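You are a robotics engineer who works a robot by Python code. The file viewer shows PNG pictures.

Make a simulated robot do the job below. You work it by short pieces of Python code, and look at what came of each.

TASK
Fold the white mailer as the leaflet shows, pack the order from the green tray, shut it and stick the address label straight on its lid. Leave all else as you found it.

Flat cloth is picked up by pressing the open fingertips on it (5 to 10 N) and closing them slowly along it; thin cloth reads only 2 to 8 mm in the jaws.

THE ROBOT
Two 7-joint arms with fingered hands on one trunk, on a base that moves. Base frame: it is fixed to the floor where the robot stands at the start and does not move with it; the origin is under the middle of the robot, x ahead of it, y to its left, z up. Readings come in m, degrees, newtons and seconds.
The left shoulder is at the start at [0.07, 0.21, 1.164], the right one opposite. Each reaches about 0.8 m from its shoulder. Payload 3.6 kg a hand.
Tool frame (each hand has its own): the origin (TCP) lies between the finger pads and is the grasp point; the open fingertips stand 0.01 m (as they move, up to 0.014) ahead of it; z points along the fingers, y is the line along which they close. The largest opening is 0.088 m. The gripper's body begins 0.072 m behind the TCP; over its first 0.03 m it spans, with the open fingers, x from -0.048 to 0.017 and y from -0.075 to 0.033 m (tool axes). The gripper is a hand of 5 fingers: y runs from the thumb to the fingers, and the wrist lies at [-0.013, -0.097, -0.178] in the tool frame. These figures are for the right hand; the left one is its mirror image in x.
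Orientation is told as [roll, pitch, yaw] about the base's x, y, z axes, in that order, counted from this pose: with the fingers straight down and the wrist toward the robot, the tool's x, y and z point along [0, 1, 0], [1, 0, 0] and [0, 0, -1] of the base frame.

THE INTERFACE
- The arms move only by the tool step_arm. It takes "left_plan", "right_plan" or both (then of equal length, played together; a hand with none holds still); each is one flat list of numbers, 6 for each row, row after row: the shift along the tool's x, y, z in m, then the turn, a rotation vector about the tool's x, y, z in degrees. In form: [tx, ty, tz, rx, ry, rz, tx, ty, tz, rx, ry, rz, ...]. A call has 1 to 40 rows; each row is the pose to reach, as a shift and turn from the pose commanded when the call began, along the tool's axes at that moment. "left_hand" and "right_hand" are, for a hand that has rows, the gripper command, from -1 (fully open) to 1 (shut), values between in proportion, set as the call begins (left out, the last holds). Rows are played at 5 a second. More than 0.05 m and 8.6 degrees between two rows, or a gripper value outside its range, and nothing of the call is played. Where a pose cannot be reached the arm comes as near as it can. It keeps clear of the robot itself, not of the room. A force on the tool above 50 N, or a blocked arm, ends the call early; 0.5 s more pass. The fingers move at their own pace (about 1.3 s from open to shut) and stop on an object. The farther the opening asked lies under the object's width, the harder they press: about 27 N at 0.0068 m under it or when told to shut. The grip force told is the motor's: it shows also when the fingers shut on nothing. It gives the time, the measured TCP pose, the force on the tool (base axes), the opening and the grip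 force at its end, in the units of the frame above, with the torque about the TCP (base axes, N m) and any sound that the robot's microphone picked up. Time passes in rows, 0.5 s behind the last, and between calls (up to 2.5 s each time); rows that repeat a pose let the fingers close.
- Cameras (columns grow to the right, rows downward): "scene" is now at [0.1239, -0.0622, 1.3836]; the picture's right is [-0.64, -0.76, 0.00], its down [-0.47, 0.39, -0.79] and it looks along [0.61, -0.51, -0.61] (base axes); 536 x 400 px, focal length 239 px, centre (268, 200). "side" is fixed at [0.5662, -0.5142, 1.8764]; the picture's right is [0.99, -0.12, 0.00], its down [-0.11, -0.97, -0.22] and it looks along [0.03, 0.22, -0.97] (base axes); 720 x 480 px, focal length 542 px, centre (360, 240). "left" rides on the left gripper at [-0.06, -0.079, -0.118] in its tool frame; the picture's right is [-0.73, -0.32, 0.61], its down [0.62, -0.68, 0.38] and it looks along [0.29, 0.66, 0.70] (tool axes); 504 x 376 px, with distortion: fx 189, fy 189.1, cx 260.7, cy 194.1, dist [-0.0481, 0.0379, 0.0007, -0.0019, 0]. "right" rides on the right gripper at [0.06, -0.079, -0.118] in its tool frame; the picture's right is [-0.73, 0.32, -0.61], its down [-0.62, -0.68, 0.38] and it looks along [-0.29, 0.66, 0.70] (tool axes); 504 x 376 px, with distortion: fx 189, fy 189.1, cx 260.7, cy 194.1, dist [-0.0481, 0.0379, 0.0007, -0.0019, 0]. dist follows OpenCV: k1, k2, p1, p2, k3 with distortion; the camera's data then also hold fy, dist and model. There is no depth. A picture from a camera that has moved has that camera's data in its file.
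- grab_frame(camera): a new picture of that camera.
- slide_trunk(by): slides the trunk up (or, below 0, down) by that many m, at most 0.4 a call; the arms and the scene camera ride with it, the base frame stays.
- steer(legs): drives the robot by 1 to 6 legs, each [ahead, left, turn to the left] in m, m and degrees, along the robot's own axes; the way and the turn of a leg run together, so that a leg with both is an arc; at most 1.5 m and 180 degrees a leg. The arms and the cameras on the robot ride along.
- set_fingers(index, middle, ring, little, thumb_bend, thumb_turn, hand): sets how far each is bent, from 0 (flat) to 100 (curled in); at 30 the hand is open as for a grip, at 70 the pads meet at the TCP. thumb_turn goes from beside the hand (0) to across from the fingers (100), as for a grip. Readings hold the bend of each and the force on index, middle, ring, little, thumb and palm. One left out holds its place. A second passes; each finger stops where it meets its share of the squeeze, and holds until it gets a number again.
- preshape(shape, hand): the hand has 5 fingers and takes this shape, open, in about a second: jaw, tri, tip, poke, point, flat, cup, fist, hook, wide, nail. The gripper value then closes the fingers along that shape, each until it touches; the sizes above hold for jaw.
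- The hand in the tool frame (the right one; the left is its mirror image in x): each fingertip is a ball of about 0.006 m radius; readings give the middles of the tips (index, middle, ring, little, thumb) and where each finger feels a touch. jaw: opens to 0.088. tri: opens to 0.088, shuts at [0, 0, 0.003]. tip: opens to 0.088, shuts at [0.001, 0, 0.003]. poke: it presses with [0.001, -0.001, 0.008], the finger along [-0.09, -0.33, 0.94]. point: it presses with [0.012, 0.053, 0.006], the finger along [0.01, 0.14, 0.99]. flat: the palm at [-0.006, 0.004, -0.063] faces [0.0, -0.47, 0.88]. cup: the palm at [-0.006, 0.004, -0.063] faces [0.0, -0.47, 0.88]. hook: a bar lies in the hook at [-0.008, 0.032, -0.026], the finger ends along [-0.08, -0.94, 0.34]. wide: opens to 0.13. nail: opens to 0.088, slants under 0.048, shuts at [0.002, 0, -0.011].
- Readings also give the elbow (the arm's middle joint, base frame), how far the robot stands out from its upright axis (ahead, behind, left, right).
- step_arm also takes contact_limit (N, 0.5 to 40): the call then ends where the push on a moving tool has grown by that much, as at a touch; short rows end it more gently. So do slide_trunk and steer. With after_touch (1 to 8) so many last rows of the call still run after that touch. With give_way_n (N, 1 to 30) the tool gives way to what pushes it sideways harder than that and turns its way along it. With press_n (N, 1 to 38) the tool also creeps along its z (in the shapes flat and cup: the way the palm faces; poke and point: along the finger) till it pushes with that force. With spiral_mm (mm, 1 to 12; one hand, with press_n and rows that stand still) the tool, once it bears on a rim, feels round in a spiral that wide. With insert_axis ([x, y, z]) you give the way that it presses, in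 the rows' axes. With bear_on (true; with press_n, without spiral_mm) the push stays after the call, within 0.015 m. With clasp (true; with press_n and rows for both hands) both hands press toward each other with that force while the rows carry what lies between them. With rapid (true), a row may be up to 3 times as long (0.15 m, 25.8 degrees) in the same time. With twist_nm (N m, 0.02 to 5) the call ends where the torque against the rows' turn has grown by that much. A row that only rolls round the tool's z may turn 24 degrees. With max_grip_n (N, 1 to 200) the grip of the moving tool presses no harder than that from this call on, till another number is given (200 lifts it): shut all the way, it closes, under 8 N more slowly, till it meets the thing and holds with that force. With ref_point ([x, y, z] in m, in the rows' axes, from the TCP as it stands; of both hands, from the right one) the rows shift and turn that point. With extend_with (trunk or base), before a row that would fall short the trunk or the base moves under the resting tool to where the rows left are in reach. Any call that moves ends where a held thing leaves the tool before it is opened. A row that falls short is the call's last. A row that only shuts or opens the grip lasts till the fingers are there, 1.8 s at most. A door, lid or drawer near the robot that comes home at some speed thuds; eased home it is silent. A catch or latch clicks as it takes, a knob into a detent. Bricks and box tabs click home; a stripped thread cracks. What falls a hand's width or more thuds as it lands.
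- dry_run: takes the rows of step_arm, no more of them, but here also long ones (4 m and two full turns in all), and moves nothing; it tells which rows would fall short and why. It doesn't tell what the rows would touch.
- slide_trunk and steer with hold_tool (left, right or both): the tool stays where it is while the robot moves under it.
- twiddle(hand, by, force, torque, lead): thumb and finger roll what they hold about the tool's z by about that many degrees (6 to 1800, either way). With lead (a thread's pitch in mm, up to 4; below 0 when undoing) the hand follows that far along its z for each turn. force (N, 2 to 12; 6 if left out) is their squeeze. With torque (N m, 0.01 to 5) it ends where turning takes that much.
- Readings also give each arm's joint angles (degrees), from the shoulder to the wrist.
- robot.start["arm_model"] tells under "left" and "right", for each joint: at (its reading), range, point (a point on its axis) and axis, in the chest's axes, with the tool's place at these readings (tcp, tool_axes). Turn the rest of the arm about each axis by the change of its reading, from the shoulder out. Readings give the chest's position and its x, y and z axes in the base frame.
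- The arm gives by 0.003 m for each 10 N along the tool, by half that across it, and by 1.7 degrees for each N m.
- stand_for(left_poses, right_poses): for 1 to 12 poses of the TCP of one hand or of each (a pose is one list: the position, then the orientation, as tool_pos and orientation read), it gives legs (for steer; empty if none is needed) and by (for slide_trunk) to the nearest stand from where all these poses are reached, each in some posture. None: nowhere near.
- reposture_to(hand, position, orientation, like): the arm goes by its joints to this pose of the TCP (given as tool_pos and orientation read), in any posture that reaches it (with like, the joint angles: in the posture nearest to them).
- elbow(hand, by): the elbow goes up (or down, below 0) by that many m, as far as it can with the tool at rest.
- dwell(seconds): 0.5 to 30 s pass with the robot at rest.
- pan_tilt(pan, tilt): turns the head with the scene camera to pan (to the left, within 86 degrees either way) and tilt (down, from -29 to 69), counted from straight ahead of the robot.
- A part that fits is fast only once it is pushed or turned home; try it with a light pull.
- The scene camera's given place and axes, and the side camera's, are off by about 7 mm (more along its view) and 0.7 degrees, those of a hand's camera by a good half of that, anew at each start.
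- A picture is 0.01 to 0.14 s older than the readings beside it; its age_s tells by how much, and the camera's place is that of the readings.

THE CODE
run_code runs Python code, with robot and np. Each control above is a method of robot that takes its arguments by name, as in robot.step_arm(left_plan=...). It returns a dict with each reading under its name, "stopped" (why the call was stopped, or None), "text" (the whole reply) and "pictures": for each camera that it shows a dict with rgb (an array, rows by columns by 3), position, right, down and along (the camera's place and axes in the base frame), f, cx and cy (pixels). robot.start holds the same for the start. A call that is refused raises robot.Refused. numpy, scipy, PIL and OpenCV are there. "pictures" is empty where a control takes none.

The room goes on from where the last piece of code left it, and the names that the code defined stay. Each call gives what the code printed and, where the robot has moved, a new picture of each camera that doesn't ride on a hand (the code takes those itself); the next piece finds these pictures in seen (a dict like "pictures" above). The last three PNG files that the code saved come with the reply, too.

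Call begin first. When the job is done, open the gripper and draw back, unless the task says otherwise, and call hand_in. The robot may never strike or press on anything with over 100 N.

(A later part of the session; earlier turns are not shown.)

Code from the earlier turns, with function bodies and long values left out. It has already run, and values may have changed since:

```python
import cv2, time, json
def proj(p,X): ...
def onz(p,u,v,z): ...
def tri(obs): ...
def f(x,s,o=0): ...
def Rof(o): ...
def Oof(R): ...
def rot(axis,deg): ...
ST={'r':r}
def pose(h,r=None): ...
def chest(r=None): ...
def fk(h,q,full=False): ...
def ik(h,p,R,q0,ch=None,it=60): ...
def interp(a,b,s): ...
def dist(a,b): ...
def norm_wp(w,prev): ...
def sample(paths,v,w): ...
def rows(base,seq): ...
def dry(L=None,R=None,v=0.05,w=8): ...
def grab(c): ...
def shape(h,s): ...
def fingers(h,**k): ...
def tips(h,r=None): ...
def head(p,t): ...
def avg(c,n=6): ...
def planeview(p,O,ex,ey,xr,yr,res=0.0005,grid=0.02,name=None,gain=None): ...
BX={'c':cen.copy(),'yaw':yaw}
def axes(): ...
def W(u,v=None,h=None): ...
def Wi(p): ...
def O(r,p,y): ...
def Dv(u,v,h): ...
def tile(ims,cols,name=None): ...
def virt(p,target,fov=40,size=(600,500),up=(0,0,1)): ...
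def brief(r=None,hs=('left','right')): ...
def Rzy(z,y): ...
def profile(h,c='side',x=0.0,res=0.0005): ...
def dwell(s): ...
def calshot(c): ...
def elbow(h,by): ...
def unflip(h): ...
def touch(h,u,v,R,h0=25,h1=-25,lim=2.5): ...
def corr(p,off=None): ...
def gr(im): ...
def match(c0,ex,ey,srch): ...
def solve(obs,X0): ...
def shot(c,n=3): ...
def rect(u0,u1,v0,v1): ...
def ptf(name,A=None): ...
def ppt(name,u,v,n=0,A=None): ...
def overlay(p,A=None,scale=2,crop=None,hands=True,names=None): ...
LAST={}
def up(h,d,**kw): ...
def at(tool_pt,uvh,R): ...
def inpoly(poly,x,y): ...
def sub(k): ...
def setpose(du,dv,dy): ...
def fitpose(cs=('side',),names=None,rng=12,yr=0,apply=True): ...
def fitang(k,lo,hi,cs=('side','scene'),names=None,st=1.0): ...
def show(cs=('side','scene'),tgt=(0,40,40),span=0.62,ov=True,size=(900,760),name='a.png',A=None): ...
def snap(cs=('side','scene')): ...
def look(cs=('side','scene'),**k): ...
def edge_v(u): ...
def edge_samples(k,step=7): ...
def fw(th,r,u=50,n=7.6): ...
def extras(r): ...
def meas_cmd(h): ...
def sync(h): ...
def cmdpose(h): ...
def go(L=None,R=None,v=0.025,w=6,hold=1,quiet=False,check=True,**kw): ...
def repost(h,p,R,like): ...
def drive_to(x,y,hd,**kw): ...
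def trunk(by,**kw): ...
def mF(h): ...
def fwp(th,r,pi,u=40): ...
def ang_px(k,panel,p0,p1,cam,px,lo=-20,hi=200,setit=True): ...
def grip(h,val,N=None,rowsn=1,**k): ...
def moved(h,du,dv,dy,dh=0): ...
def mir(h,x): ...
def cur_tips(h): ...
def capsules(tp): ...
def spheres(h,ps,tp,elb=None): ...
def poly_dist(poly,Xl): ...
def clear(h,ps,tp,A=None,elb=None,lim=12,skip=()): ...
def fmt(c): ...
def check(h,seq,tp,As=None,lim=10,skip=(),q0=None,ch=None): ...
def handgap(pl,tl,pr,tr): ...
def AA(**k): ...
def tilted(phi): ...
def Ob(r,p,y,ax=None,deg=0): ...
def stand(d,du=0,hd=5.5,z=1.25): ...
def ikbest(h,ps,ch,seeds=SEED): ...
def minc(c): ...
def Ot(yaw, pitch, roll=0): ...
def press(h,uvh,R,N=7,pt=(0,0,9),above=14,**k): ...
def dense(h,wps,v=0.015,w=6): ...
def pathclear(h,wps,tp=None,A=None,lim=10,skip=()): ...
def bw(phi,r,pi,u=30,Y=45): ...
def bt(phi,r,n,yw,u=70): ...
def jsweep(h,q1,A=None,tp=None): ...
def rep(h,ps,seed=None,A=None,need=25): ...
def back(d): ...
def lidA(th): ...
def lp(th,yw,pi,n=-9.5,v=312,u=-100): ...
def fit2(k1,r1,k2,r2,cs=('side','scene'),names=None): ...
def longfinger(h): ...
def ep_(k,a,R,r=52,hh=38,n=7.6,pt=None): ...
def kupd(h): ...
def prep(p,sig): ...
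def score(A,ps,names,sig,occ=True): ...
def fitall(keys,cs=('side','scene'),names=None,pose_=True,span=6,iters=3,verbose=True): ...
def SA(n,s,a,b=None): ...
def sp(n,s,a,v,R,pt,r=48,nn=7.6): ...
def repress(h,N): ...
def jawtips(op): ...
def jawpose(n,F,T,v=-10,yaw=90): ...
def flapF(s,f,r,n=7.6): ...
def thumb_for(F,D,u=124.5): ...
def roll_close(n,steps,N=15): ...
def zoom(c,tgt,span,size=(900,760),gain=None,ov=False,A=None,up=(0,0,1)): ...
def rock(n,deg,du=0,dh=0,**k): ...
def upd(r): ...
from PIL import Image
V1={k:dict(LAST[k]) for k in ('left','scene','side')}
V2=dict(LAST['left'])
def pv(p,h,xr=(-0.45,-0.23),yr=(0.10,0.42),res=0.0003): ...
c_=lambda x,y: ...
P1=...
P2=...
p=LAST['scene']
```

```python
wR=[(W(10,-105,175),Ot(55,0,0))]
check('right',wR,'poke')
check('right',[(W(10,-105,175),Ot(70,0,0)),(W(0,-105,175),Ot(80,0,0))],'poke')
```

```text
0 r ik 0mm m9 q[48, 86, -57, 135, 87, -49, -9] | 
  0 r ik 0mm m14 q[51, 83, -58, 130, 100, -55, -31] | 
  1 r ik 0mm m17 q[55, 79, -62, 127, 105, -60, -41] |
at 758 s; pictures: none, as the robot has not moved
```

```python
go(R=[(W(-5,-90,175),Ot(80,0,0))],L=[(W(-340,240,100),Ot(0,-8,0))],v=0.03)
c,_=stand(0.39,-0.20,6.9)
X,Y,H=ST['r']['robot x, y, heading']; d=rot([0,0,1],-H)@np.array([c[0]-X,c[1]-Y,0]); print(d)
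r=upd(robot.steer(legs=[[float(d[0]),float(d[1]),0]],hold_tool='left')); extras(r); print(r['stopped'],r['robot x, y, heading']); sync('left'); sync('right')
trunk(-0.06,hold_tool='left')
brief()
```

```text
L uvh[-341.9  240.1  101.2] o[ 0.2 -8.3  0.2] F[ 0.1 -0.   0.6] w31.3 g0.1 ff[0.1, 0.0, 0.0, 0.0, 0.1, 0.1] q[59, 20, -57, 66, 25, -60, 44]
 R uvh[ -5.3 -90.5 174.6] o[-0.1  0.  79.9] F[-0.2 -1.   0.2] w0.1 g0.1 ff[0.1, 0.0, 0.0, 0.1, 0.0, 0.0] q[51, 75, -55, 125, 103, -63, -40]
[ 0.0806 -0.0229  0.    ]
None [0.0713, 0.0392, 5.5]
chest [0.0716, 0.0401, 1.1869]
 L uvh[-341.9  238.4  100.6] o[ 0.2 -8.3  0.4] F[ 0.1 -0.5  0.6] w31.3 g0.1 ff[0.0, 0.1, 0.1, 0.0, 0.1, 0.0] q[55, 35, -54, 97, 28, -76, 50]
 R uvh[ 20.2  -9.3 115.9] o[-0.1  0.  80. ] F[-0.3  0.6  0.3] w0.1 g0.0 ff[0.0, 0.1, 0.0, 0.0, 0.0, 0.1] q[51, 75, -55, 125, 103, -63, -40]
at 765 s; pictures: scene, side
```

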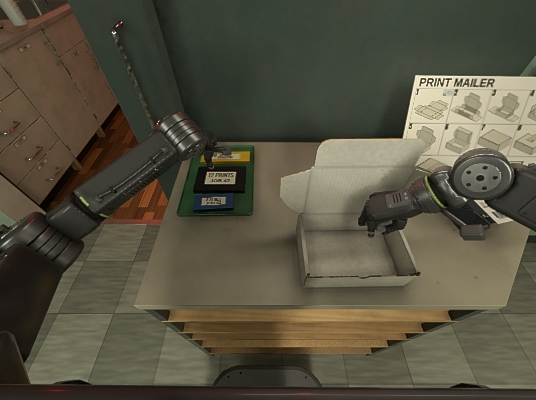

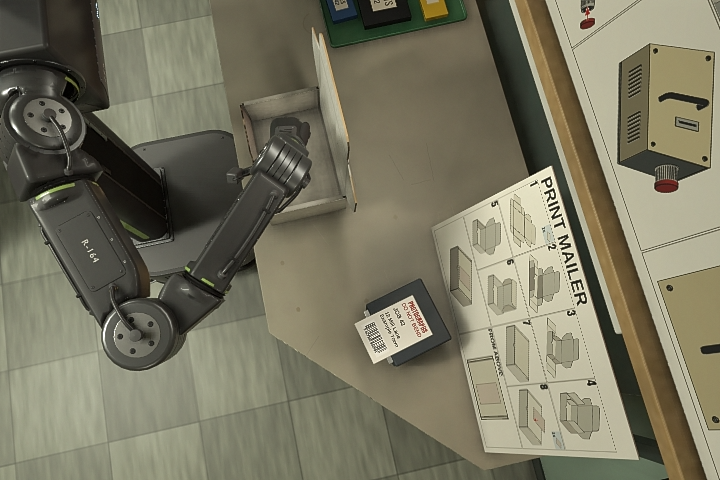

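```python
Ry=Ot(0,0,0)
go(L=[(W(-329,352,60),Ry),(W(-329,352,38),Ry)],left_hand=1-63/44,v=0.02,hold=4,max_grip_n=12)
snap(('left','scene'))
print(Wi(tips('left')).round(0))
V3=dict(LAST['left'])
Image.fromarray(np.hstack([pv(V3,17,yr=(0.22,0.44)),pv(V3,21,yr=(0.22,0.44))])).save('b.png')
Image.fromarray(cv2.resize(V3['rgb'],None,fx=2.4,fy=2.4,interpolation=cv2.INTER_CUBIC)).save('a.png')
```

```text
L uvh[-326.9  352.4   37.3] o[ 0.1 -0.1  0.1] F[-1.1  0.3 -0.1] w61.9 g0.2 ff[0.0, 0.0, 0.0, 0.1, 0.1, 0.0] q[68, 9, -54, 36, 36, -56, 27]
[[-322.  391.   34.]
 [-335.  389.   34.]
 [-350.  390.   38.]
 [-363.  391.   49.]
 [-327.  313.   35.]]
at 768 s; pictures: scene, side, b.png, a.png
```

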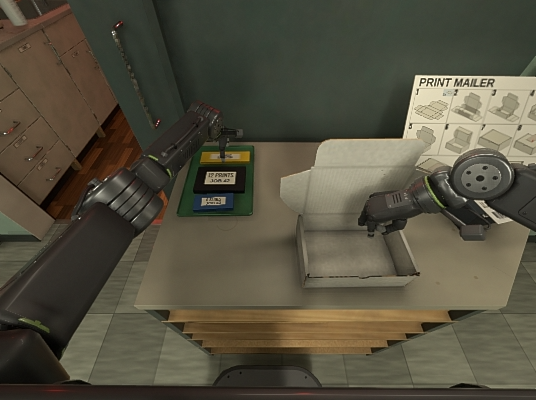

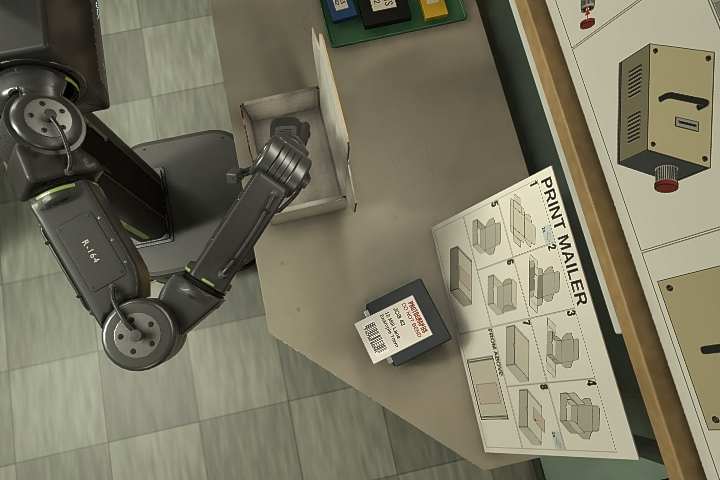

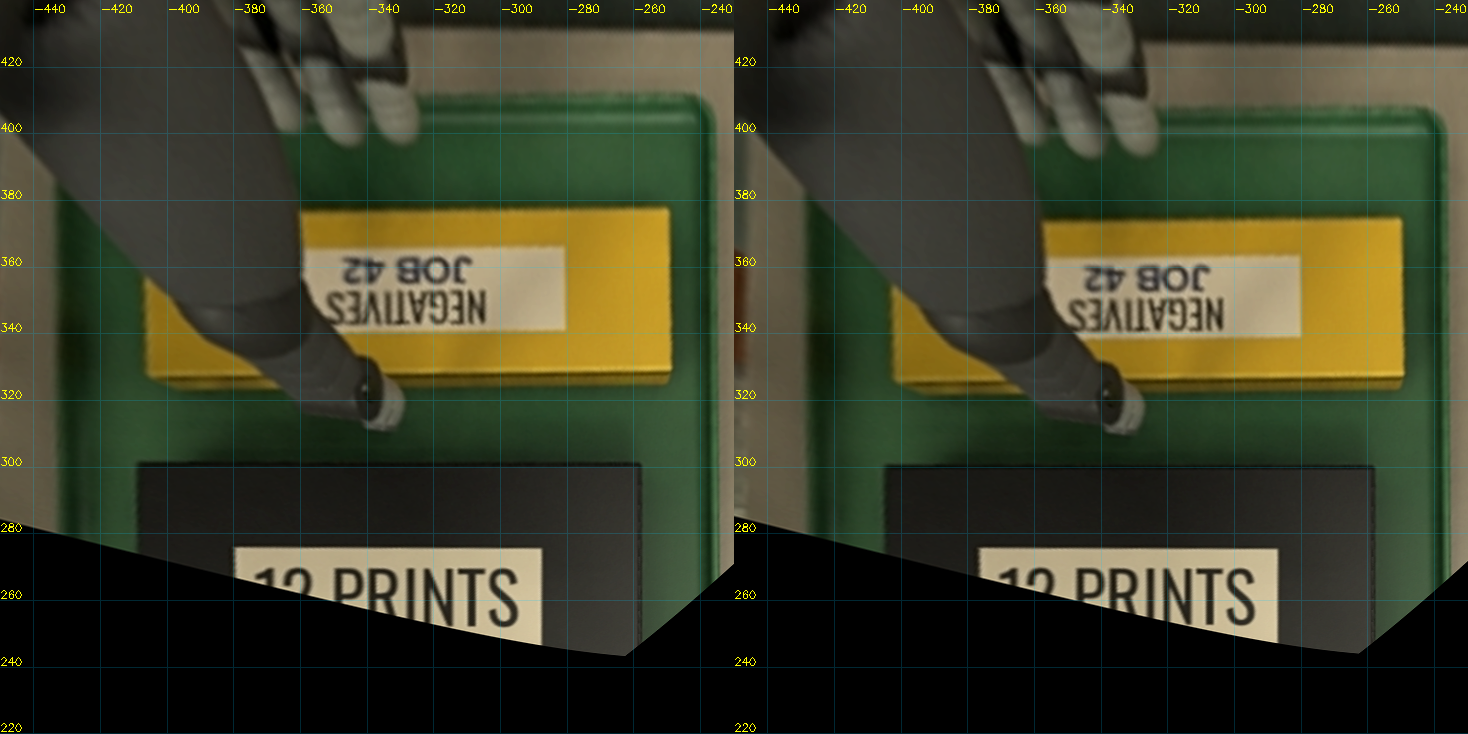

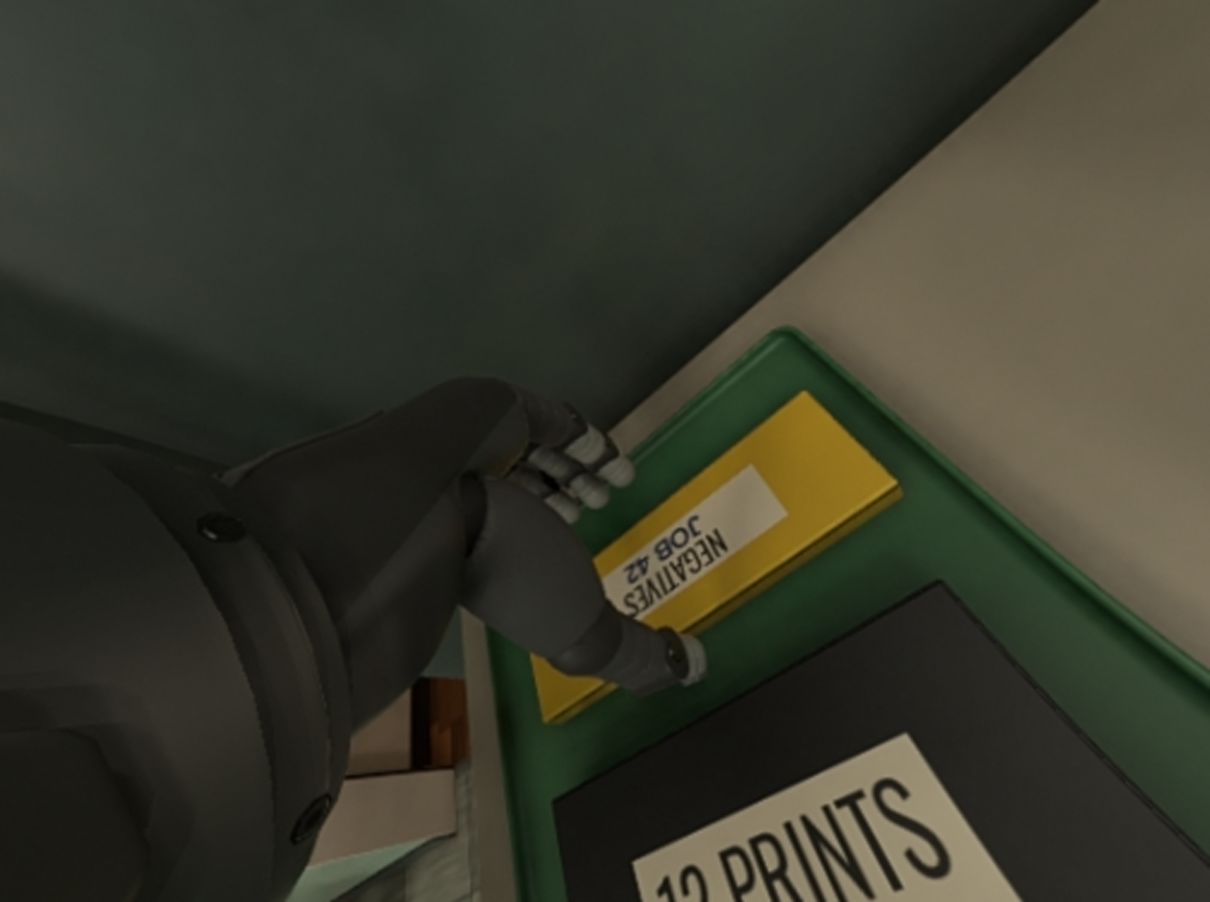

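```python
go(L=[(W(-329,353,6),Ry)],v=0.005,contact_limit=2.0)
print(Wi(tips('left')).round(1))
up('left',1.5,v=0.005,hold=2)
print(mF('left'))
```

```text
STOPPED (8 rows): stopped in row 7 (left hand): the force on the tool changed by as much as was asked; the commanded pose now li
 L uvh[-329.   354.8   13.6] o[ 0.1 -0.2  0.1] F[-0.  -0.4  0.1] w61.7 g0.0 ff[0.0, 0.9, 0.0, 0.1, 0.0, 0.1] q[68, 6, -54, 30, 36, -51, 25]
[[-324.1  393.6   10.7]
 [-337.6  391.5   10.7]
 [-352.4  392.4   14. ]
 [-364.8  393.1   25.2]
 [-328.7  315.6   11.7]]
 L uvh[-329.7  353.5   14.5] o[ 0.1 -0.1  0.1] F[ 0.9 -0.3  0.9] w62.1 g0.0 ff[0.0, 0.0, 0.0, 0.0, 0.0, 0.1] q[67, 7, -54, 31, 36, -52, 25]
[ 0.11 -0.    0.26]
at 771 s; pictures: scene, side
```

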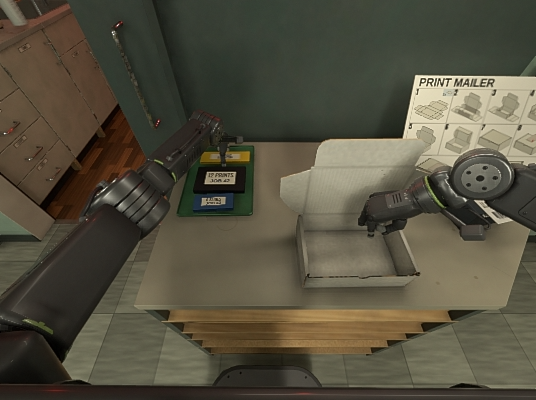

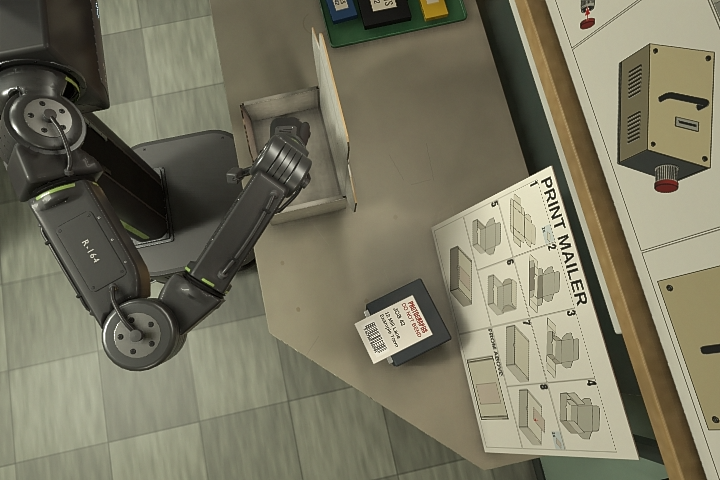

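```python
grip('left',1,N=10,rowsn=4)
up('left',10,v=0.004,quiet=True); up('left',35,v=0.01,hold=3)
print(mF('left'))
snap(('left',))
Image.fromarray(cv2.resize(LAST['left']['rgb'],None,fx=2,fy=2,interpolation=cv2.INTER_CUBIC)).save('a.png')
```

```text
L uvh[-329.5  353.6   14.6] o[ 0.1 -0.1  0.1] F[ 0.2 -0.4 -0.3] w44.3 g9.8 ff[5.1, 2.9, 1.4, 0.0, 9.4, 0.1] q[67, 7, -54, 31, 36, -52, 25]
 L uvh[-329.3  353.5   60.7] o[ 0.1 -0.1  0.1] F[-0.  -0.3 -1. ] w43.5 g10.4 ff[4.9, 3.0, 1.7, 0.1, 9.6, 0.1] q[69, 10, -53, 40, 36, -59, 27]
[-0.01 -0.1  -0.44]
at 776 s; pictures: scene, side, a.png
```

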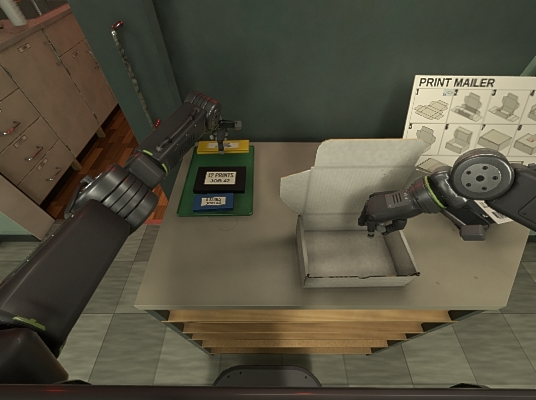

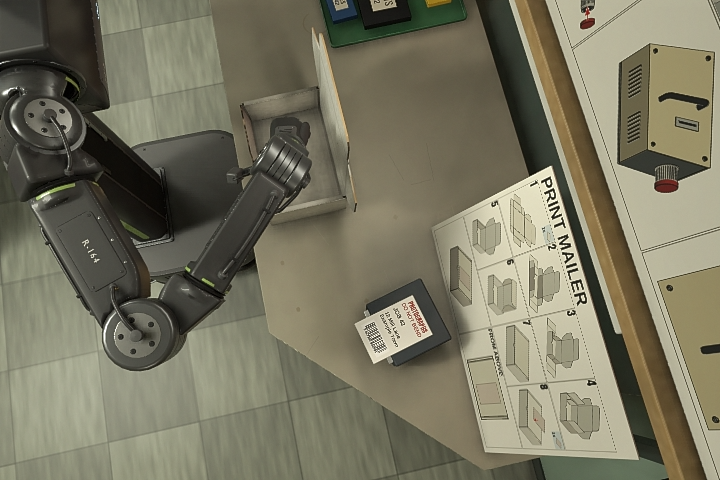

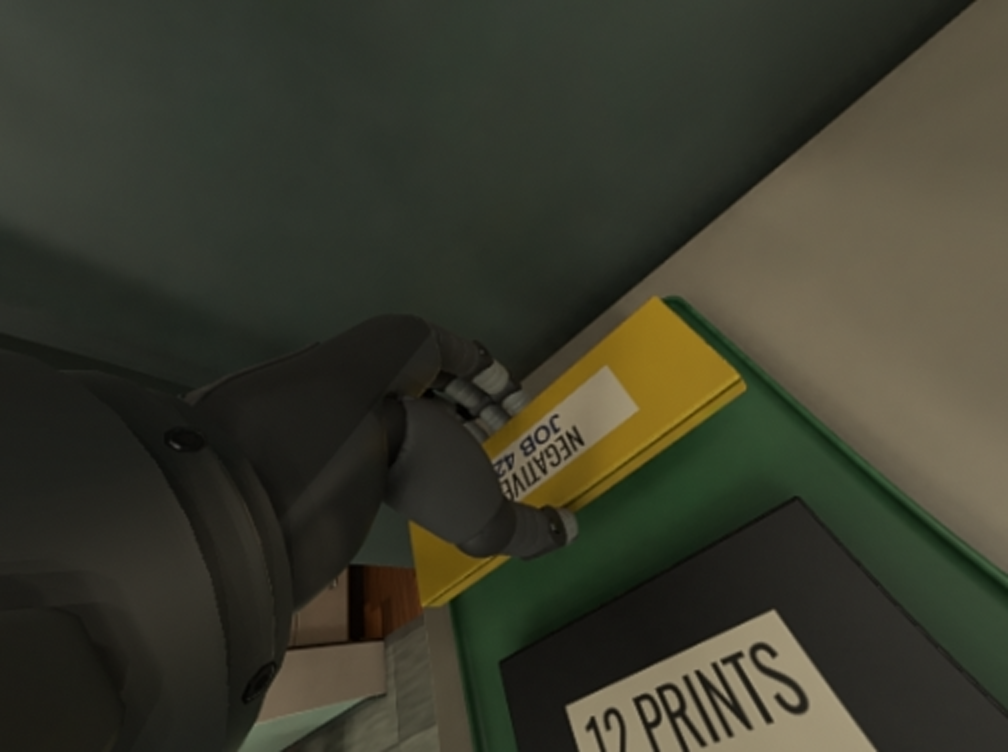

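```python
trunk(0.06)
back(0.06)
brief()
p=Wi(pose('left')[0])
wL=[(W(p[0],0,112),Ry)]
check('left',wL,cur_tips('left'),lim=30)
go(L=wL,v=0.03)
def toStand(d,u,**k):
    c,_=stand(d,u,BX['yaw']); X,Y,H=ST['r']['robot x, y, heading']; dd=rot([0,0,1],-H)@np.array([c[0]-X,c[1]-Y,0])
    r=upd(robot.steer(legs=[[float(dd[0]),float(dd[1]),0]],**k)); extras(r); sync('left'); sync('right')
    print(r['stopped'],r['robot x, y, heading'],Wi(np.r_[r['robot x, y, heading'][:2],0.85]).round(0))
toStand(0.45,0.02)
brief()
```

```text
chest [0.0729, 0.0395, 1.2438]
None [0.0078, 0.0327, 5.4]
 L uvh[-330.5  292.5  120.4] o[ 0.1 -0.1  0.1] F[-1.1  0.4  0.9] w43.6 g10.5 ff[5.0, 3.1, 1.4, 0.1, 9.4, 0.0] q[69, 11, -53, 41, 36, -60, 27]
 R uvh[ 18.5 -69.9 174.8] o[-0.1  0.  80. ] F[-0.   0.8  0.3] w0.1 g0.0 ff[0.0, 0.1, 0.1, 0.1, 0.1, 0.1] q[51, 75, -55, 125, 103, -63, -39]
  0 l ik 0mm m7 q[90, 48, -113, 130, 36, -74, 97] | 
 L uvh[-329.4    1.6  112.4] o[ 0.1 -0.1  0.1] F[-0.2  0.5  0.3] w43.8 g10.2 ff[4.9, 2.8, 1.6, 0.0, 9.3, 0.0] q[75, 51, -96, 130, 34, -80, 88]
None [0.0394, -0.1837, 5.9] [  20. -448.    0.]
 L uvh[-112.     5.8  111.6] o[0.1 0.1 0.5] F[-0.2  0.4  0.2] w43.6 g10.2 ff[5.0, 2.8, 1.9, 0.0, 9.6, 0.0] q[75, 51, -96, 130, 34, -80, 88]
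 R uvh[236.1 -65.2 173.8] o[-0.2 -0.1 80.4] F[ 0.2  0.1 -0.4] w0.1 g0.0 ff[0.0, 0.0, 0.1, 0.0, 0.0, 0.0] q[51, 75, -55, 125, 103, -63, -40]
at 785 s; pictures: scene, side
```

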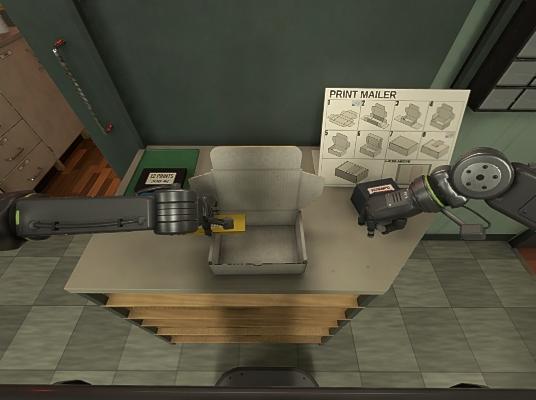

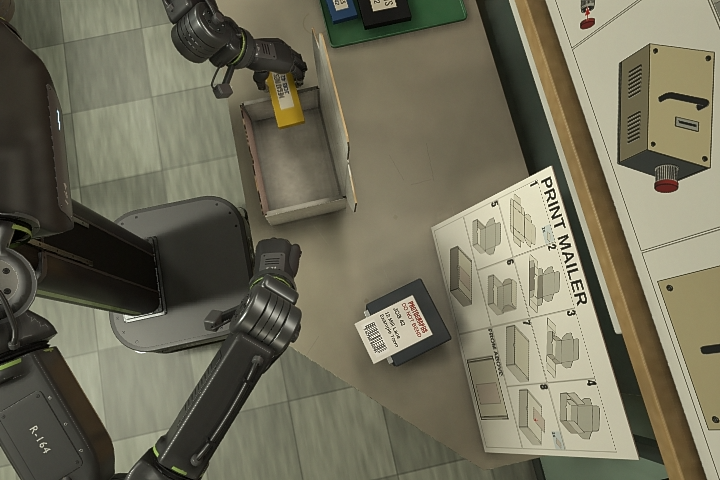

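```python
snap(('side','scene')); fitall(['back','lid','front'],span=3)
Ry=Ot(0,0,0)
wL=[(W(0,21,100),Ry),(W(0,21,60),Ry),(W(0,21,13),Ry)]
check('left',wL,jawtips(58) if False else cur_tips('left'),lim=20)
go(L=wL[:2],v=0.02,hold=3)
snap(('side','scene')); show(('side','scene'),tgt=(0,10,40),span=0.4)
```

```text
fit {'back': 87.0, 'lid': 0.0, 'front': 83.5, '_u': -0.4, '_v': 1.9, '_y': 0.0} 233
  0 l ik 0mm m10 q[97, 21, -120, 116, 45, -71, 112] | middle-lid:2 ring-lid:7 index-lid:10
  1 l ik 0mm m9 q[89, 21, -119, 112, 38, -72, 111] | middle-lid:-0 ring-lid:5 index-lid:8 middle-back:9 ring-back:14 index-back:15 little-lid:19
  2 l ik 0mm m8 q[78, 22, -116, 107, 30, -73, 108] | middle-back:-3 thumb-base:0 middle-base:1 index-base:1 ring-back:3 thumb-table:3 middle-table:4 ring-base:4 index-table:4 index-back:5 ring-table:7 middle-lid:13 little-base:14 ring-lid:16 little-table:16 little-back:17 index-lid:18
 L uvh[-0.6 18.7 60.9] o[ 0.2  0.1 -0. ] F[ 0.2  0.6 -0.3] w43.6 g10.0 ff[5.1, 2.8, 1.6, 0.1, 9.4, 0.1] q[89, 21, -119, 113, 37, -72, 111]
at 787 s; pictures: scene, side, a.png
```

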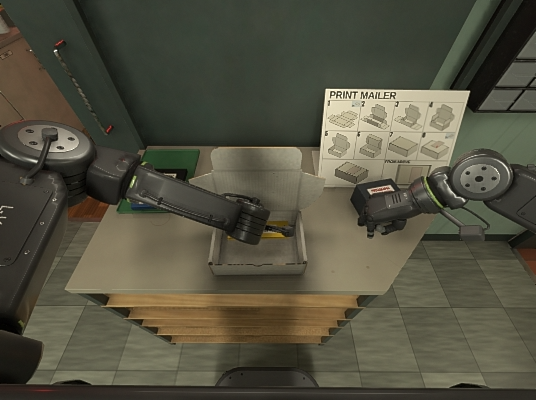

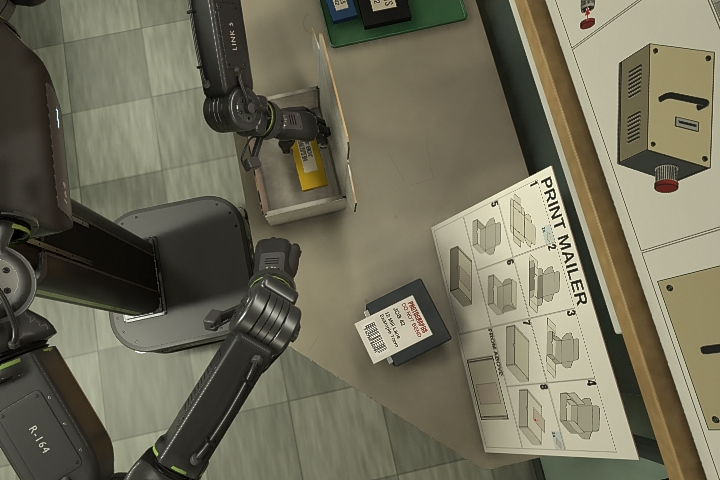

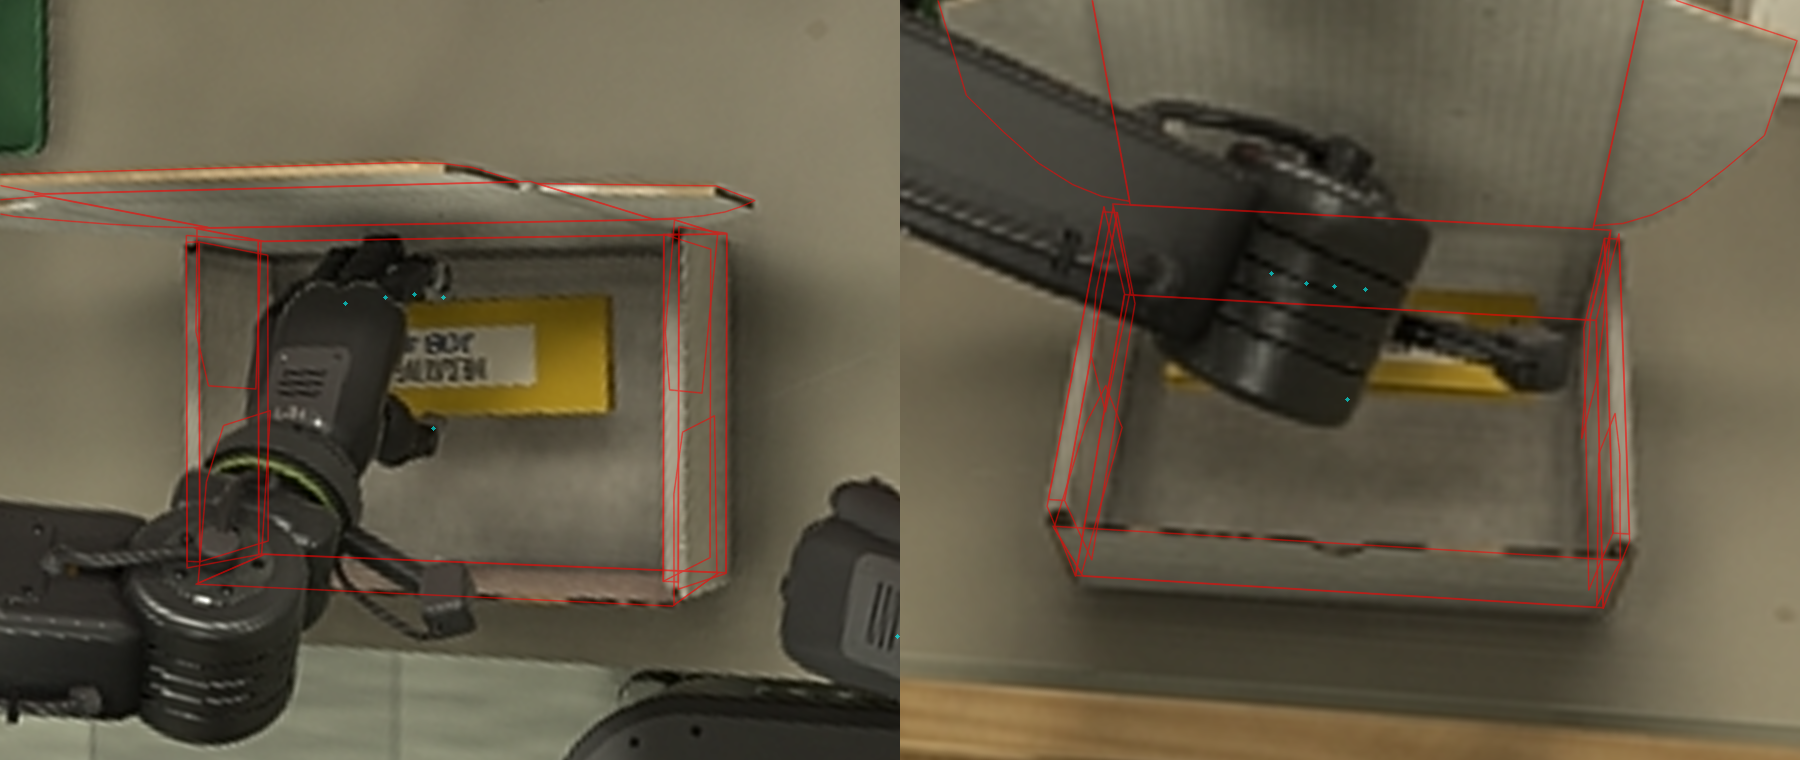

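```python
go(L=[(W(0,13,58),Ry),(W(0,13,24),Ry)],v=0.01,hold=3)
go(L=[(W(0,13,6),Ry)],v=0.004,contact_limit=2.0)
grip('left',1-56/44,rowsn=4); sync('left')
up('left',25,v=0.01)
snap(('side','left')); 
Image.fromarray(np.hstack([zoom('side',(0,0,20),330,up=axes()[:,1]),zoom('left',(0,10,10),300)])).save('a.png')
```

```text
L uvh[-0.2 12.7 24. ] o[-0.3 -0.3 -0.1] F[-0.2 -0.5 -0.5] w43.6 g10.1 ff[5.2, 2.7, 1.5, 0.0, 9.4, 0.0] q[85, 20, -122, 110, 32, -71, 115]
  STOPPED (6 rows): stopped in row 5 (left hand): the force on the tool changed by as much as was asked; the commanded pose now li
 L uvh[ 0.9 14.7 14.5] o[-0.2 -0.3 -0. ] F[0.2 0.2 1.2] w44.0 g10.2 ff[5.2, 2.8, 1.5, 0.0, 9.6, 0.1] q[83, 19, -122, 108, 31, -70, 115]
 L uvh[ 0.9 14.7 14.5] o[-0.3 -0.3 -0. ] F[-0.3 -0.8  0.2] w55.7 g0.1 ff[0.1, 0.0, 0.0, 0.0, 0.1, 0.0] q[83, 19, -122, 108, 31, -70, 115]
 L uvh[-0.5 13.3 38.3] o[-0.3 -0.3 -0. ] F[ 0.1 -1.   0.6] w55.3 g0.2 ff[0.0, 0.0, 0.0, 0.1, 0.1, 0.0] q[85, 20, -121, 112, 33, -72, 113]
at 793 s; pictures: scene, side, a.png
```

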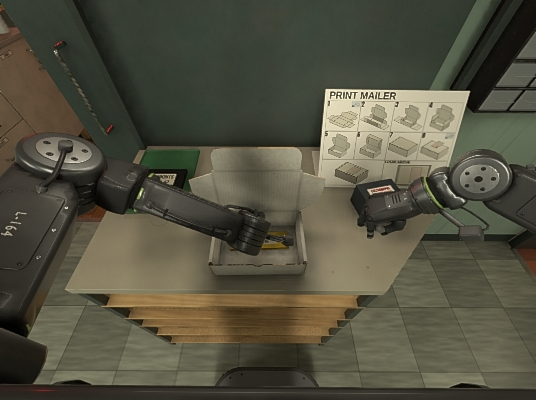

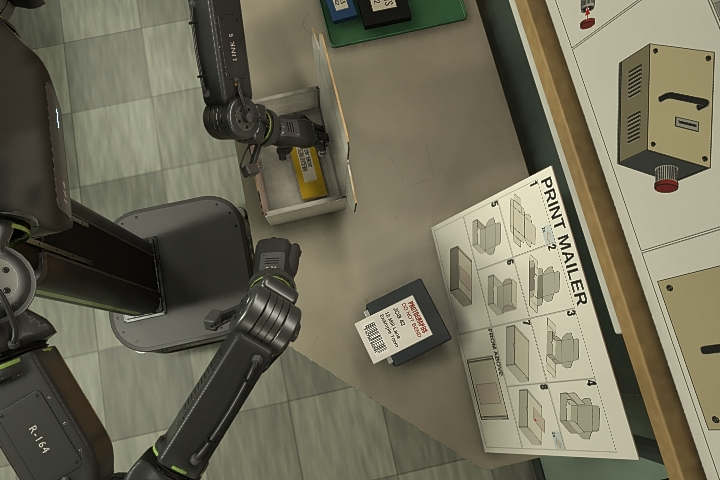

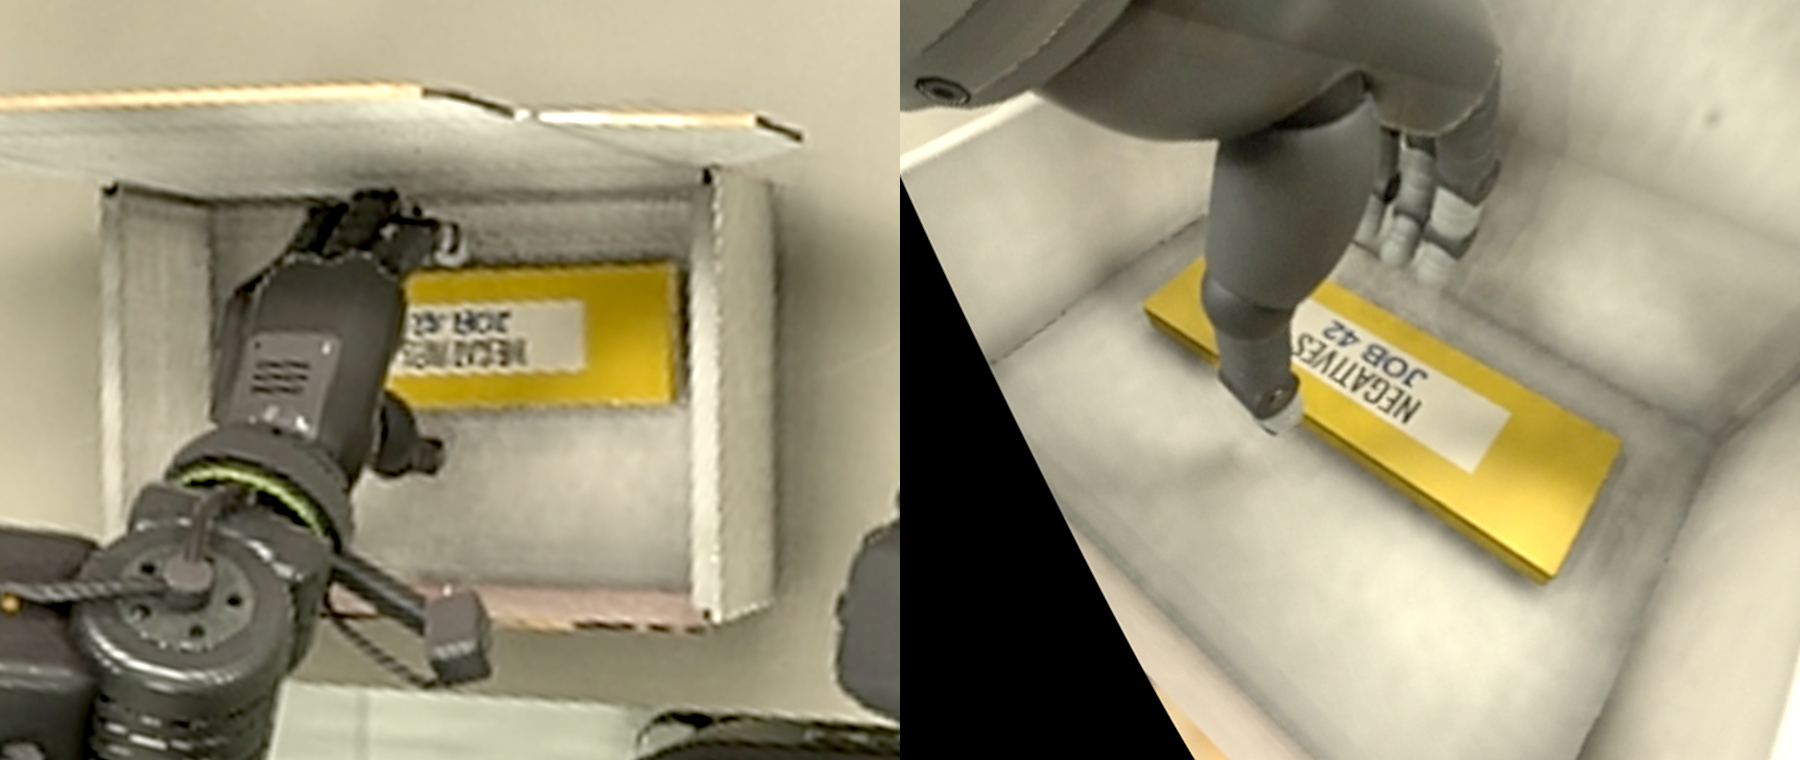

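```python
grip('left',1,rowsn=3)
for pit in (0,8,15):
    Rn=Ot(0,pit,0); print(pit); check('left',[(W(5,-30,38),Rn),(W(5,-30,15),Rn),(W(5,-8,15),Rn)],cur_tips('left'),lim=12,skip=('base','table'))
Image.fromarray(planeview(LAST['left'],W(0,0,16),axes()[:,0],axes()[:,1],(-0.12,0.12),(-0.08,0.09),res=0.0003)).save('a.png')
```

```text
L uvh[-0.3 13.3 38.1] o[-0.3 -0.3 -0. ] F[ 0.7 -0.3 -0.2] w0.0 g10.0 ff[0.0, 0.1, 0.0, 0.0, 0.0, 0.0] q[85, 20, -121, 111, 33, -72, 113]
0
  0 l ik 0mm m4 q[88, 17, -125, 118, 33, -77, 122] | 
  1 l ik 0mm m4 q[82, 17, -124, 115, 29, -77, 120] | 
  2 l ik 0mm m6 q[80, 19, -120, 111, 30, -75, 115] | 
8
  0 l ik 0mm m9 q[87, 19, -121, 115, 43, -72, 113] | 
  1 l ik 0mm m9 q[82, 19, -120, 112, 39, -72, 112] | 
  2 l ik 0mm m11 q[81, 20, -117, 108, 40, -70, 107] | 
15
  0 l ik 0mm m12 q[87, 20, -118, 111, 52, -69, 105] | 
  1 l ik 0mm m12 q[82, 20, -117, 109, 48, -69, 105] | 
  2 l ik 0mm m14 q[81, 21, -115, 104, 50, -67, 100] |
at 797 s; pictures: scene, side, a.png
```

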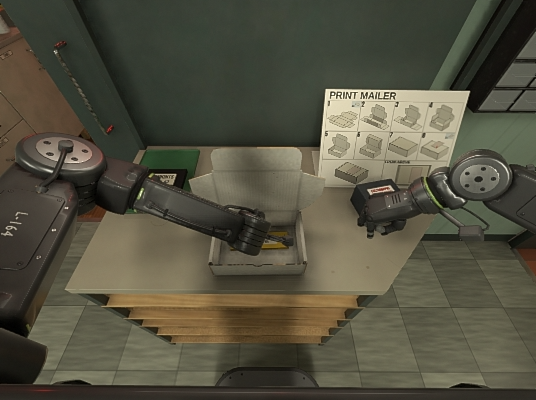

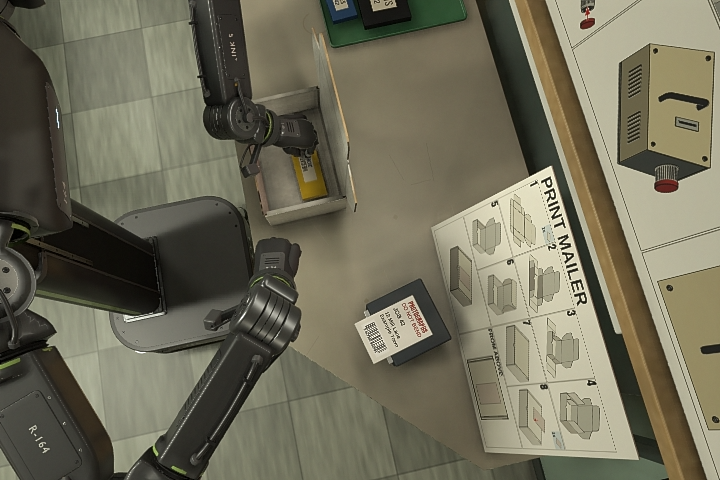

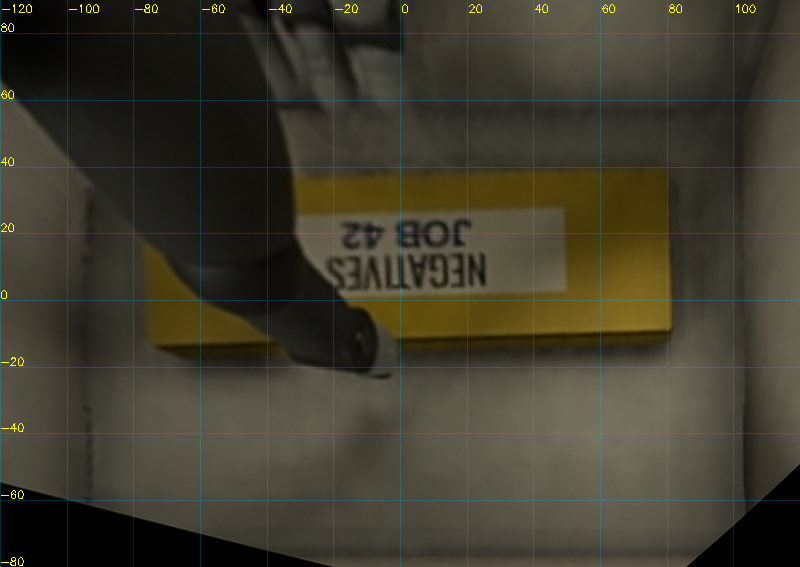

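```python
Rn=Ot(0,0,0)
go(L=[(W(4,-33,38),Rn),(W(4,-33,16),Rn)],v=0.01,hold=2)
go(L=[(W(4,-11,16),Rn)],v=0.003,hold=2,contact_limit=3)
go(L=[(W(4,-20,18),Rn),(W(4,-20,60),Rn)],v=0.01,hold=2)
snap(('left','side','scene'))
Image.fromarray(planeview(LAST['left'],W(0,0,16),axes()[:,0],axes()[:,1],(-0.12,0.12),(-0.08,0.09),res=0.0003)).save('a.png')
```

```text
L uvh[  4.2 -32.4  16.4] o[ 0.2  0.1 -0.1] F[-0.7  0.3 -0.1] w0.0 g10.4 ff[0.0, 0.0, 0.1, 0.0, 0.0, 0.0] q[85, 16, -126, 116, 31, -77, 122]
 L uvh[  4.  -10.8  16. ] o[ 0.2  0.1 -0.1] F[ 0.6 -0.9  1.8] w0.0 g9.8 ff[0.0, 2.0, 0.0, 0.0, 0.1, 0.0] q[84, 17, -126, 112, 31, -73, 120]
 L uvh[  4.2 -21.9  59.9] o[ 0.3  0.2 -0. ] F[ 0.5  1.3 -0.4] w0.0 g10.0 ff[0.1, 0.0, 0.0, 0.0, 0.0, 0.1] q[92, 17, -124, 120, 38, -76, 121]
at 803 s; pictures: scene, side, a.png
```

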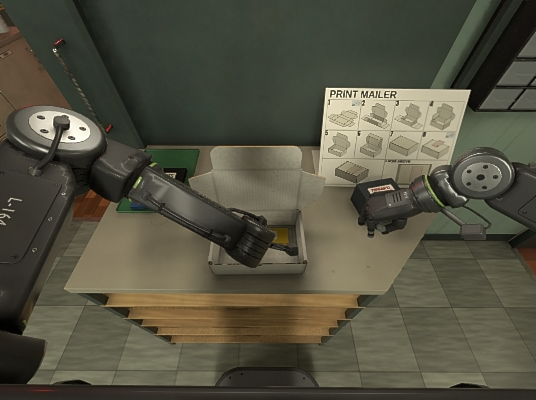

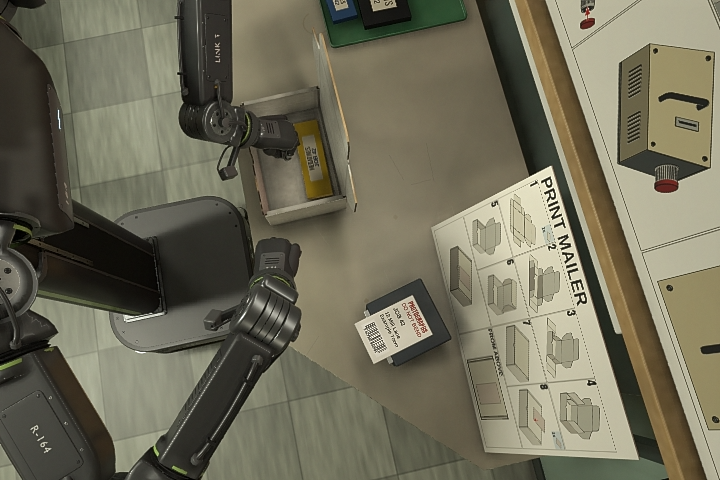

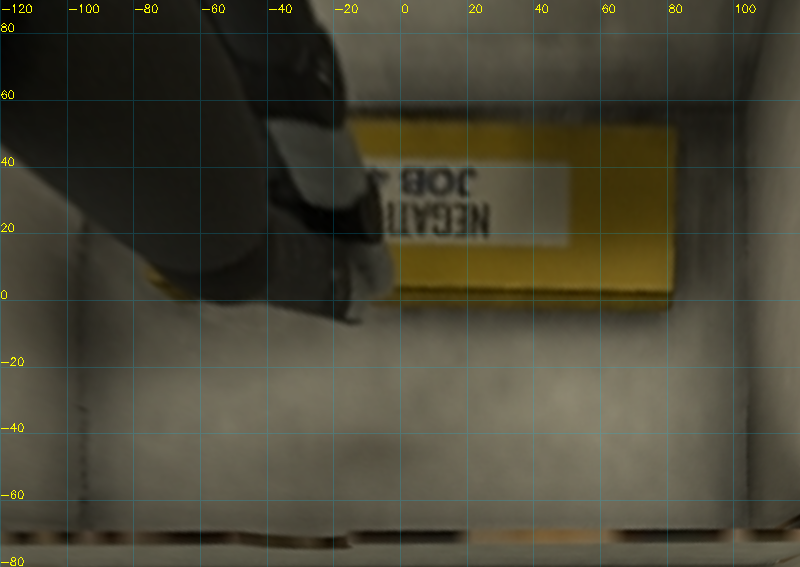

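```python
Rb=Ot(-86.7,0,0)
wL=[(W(-10,-20,112),Ot(-15,0,0)),(W(-100,-20,115),Rb)]
check('left',wL,cur_tips('left'),lim=25); pathclear('left',wL,lim=25)
go(L=wL,v=0.03)
toStand(0.45,-0.225); toStand(0.41,-0.225)
shape('left','wide'); dwell(1.0)
print(np.round(np.array(ST['r']['left_fingertips'])*1000), ST['r']['left_gripper_width'])
wL=[(W(-342,150,70),Rb),(W(-342,153,42),Rb)]
check('left',wL,cur_tips('left'),lim=25)
```

```text
0 l ik 0mm m11 q[95, 30, -117, 127, 38, -70, 100] | 
  1 l ik 0mm m28 q[98, 53, -119, 114, -69, 36, 138] | 
 path left 
 L uvh[-99.4 -19.6 114. ] o[ -0.4  -0.2 -86.8] F[ 0.5  0.7 -0.6] w0.0 g10.1 ff[0.1, 0.1, 0.1, 0.1, 0.1, 0.0] q[99, 52, -122, 114, 113, -34, -44]
None [0.0065, 0.0657, 6.1] [-232. -452.    0.]
None [0.0531, 0.06, 5.9] [-220. -406.    0.]
[[ -5.  71. -12.]
 [ 10.  71. -11.]
 [ 23.  71. -14.]
 [ 39.  66. -33.]
 [  0. -69. -12.]] 0.1294
  0 l ik 0mm m26 q[72, 37, -88, 74, 112, -55, -62] | 
  1 l ik 0mm m24 q[65, 35, -82, 69, 107, -57, -65] | middle-tray:12 thumb-tray:12 index-tray:12 ring-tray:14
at 812 s; pictures: scene, side
```

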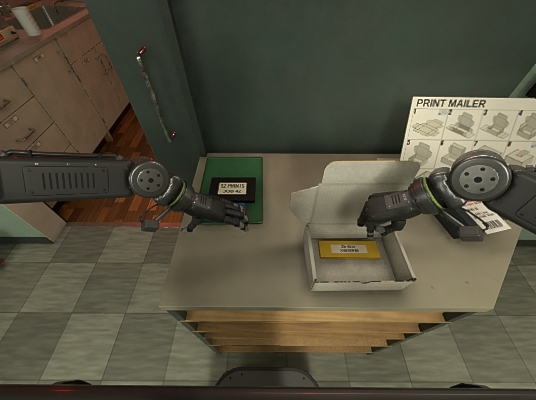

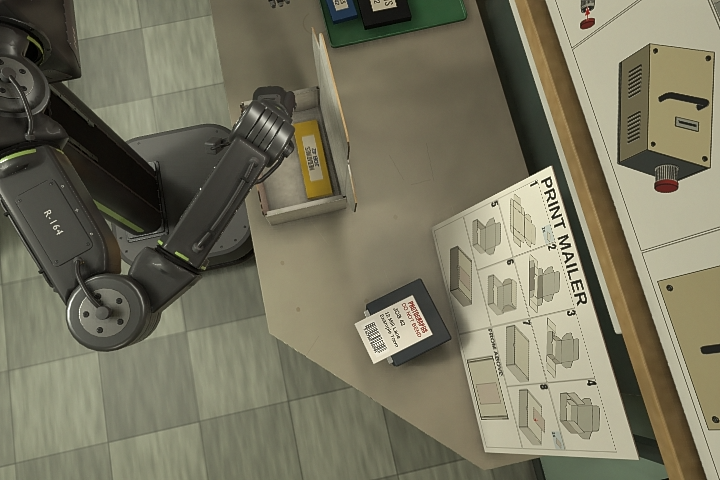

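```python
wL=[(W(-342,150,70),Rb),(W(-342,158,36),Rb)]
go(L=wL,v=0.02,hold=2)
grip('left',1-118/65,rowsn=4,N=12)
print(np.round(np.array(ST['r']['left_fingertips'])*1000), ST['r']['left_gripper_width']); print(Wi(tips('left')).round(0))
snap(('left','scene','side'))
Image.fromarray(np.hstack([pv(LAST['left'],19,yr=(0.09,0.32)),pv(LAST['side'],19,yr=(0.09,0.32))])).save('b.png')
Image.fromarray(cv2.resize(LAST['left']['rgb'],None,fx=2,fy=2,interpolation=cv2.INTER_CUBIC)).save('a.png')
```

```text
L uvh[-341.6  159.    34.8] o[ -0.3  -0.2 -86.7] F[0.2 0.1 0.1] w129.4 g0.1 ff[0.0, 0.1, 0.0, 0.0, 0.0, 0.0] q[79, 33, -108, 67, 131, -47, -74]
 L uvh[-341.9  159.5   34.9] o[ -0.3  -0.2 -86.7] F[ 0.6  0.3 -0.4] w119.2 g0.0 ff[0.0, 0.0, 0.0, 0.0, 0.0, 0.1] q[79, 33, -108, 67, 131, -47, -74]
[[ -6.  64.  -7.]
 [  9.  65.  -7.]
 [ 23.  65. -10.]
 [ 36.  61. -27.]
 [ -0. -65.  -8.]] 0.1192
[[-278.  157.   42.]
 [-278.  172.   42.]
 [-279.  186.   45.]
 [-283.  199.   62.]
 [-406.  156.   43.]]
at 817 s; pictures: scene, side, b.png, a.png
```

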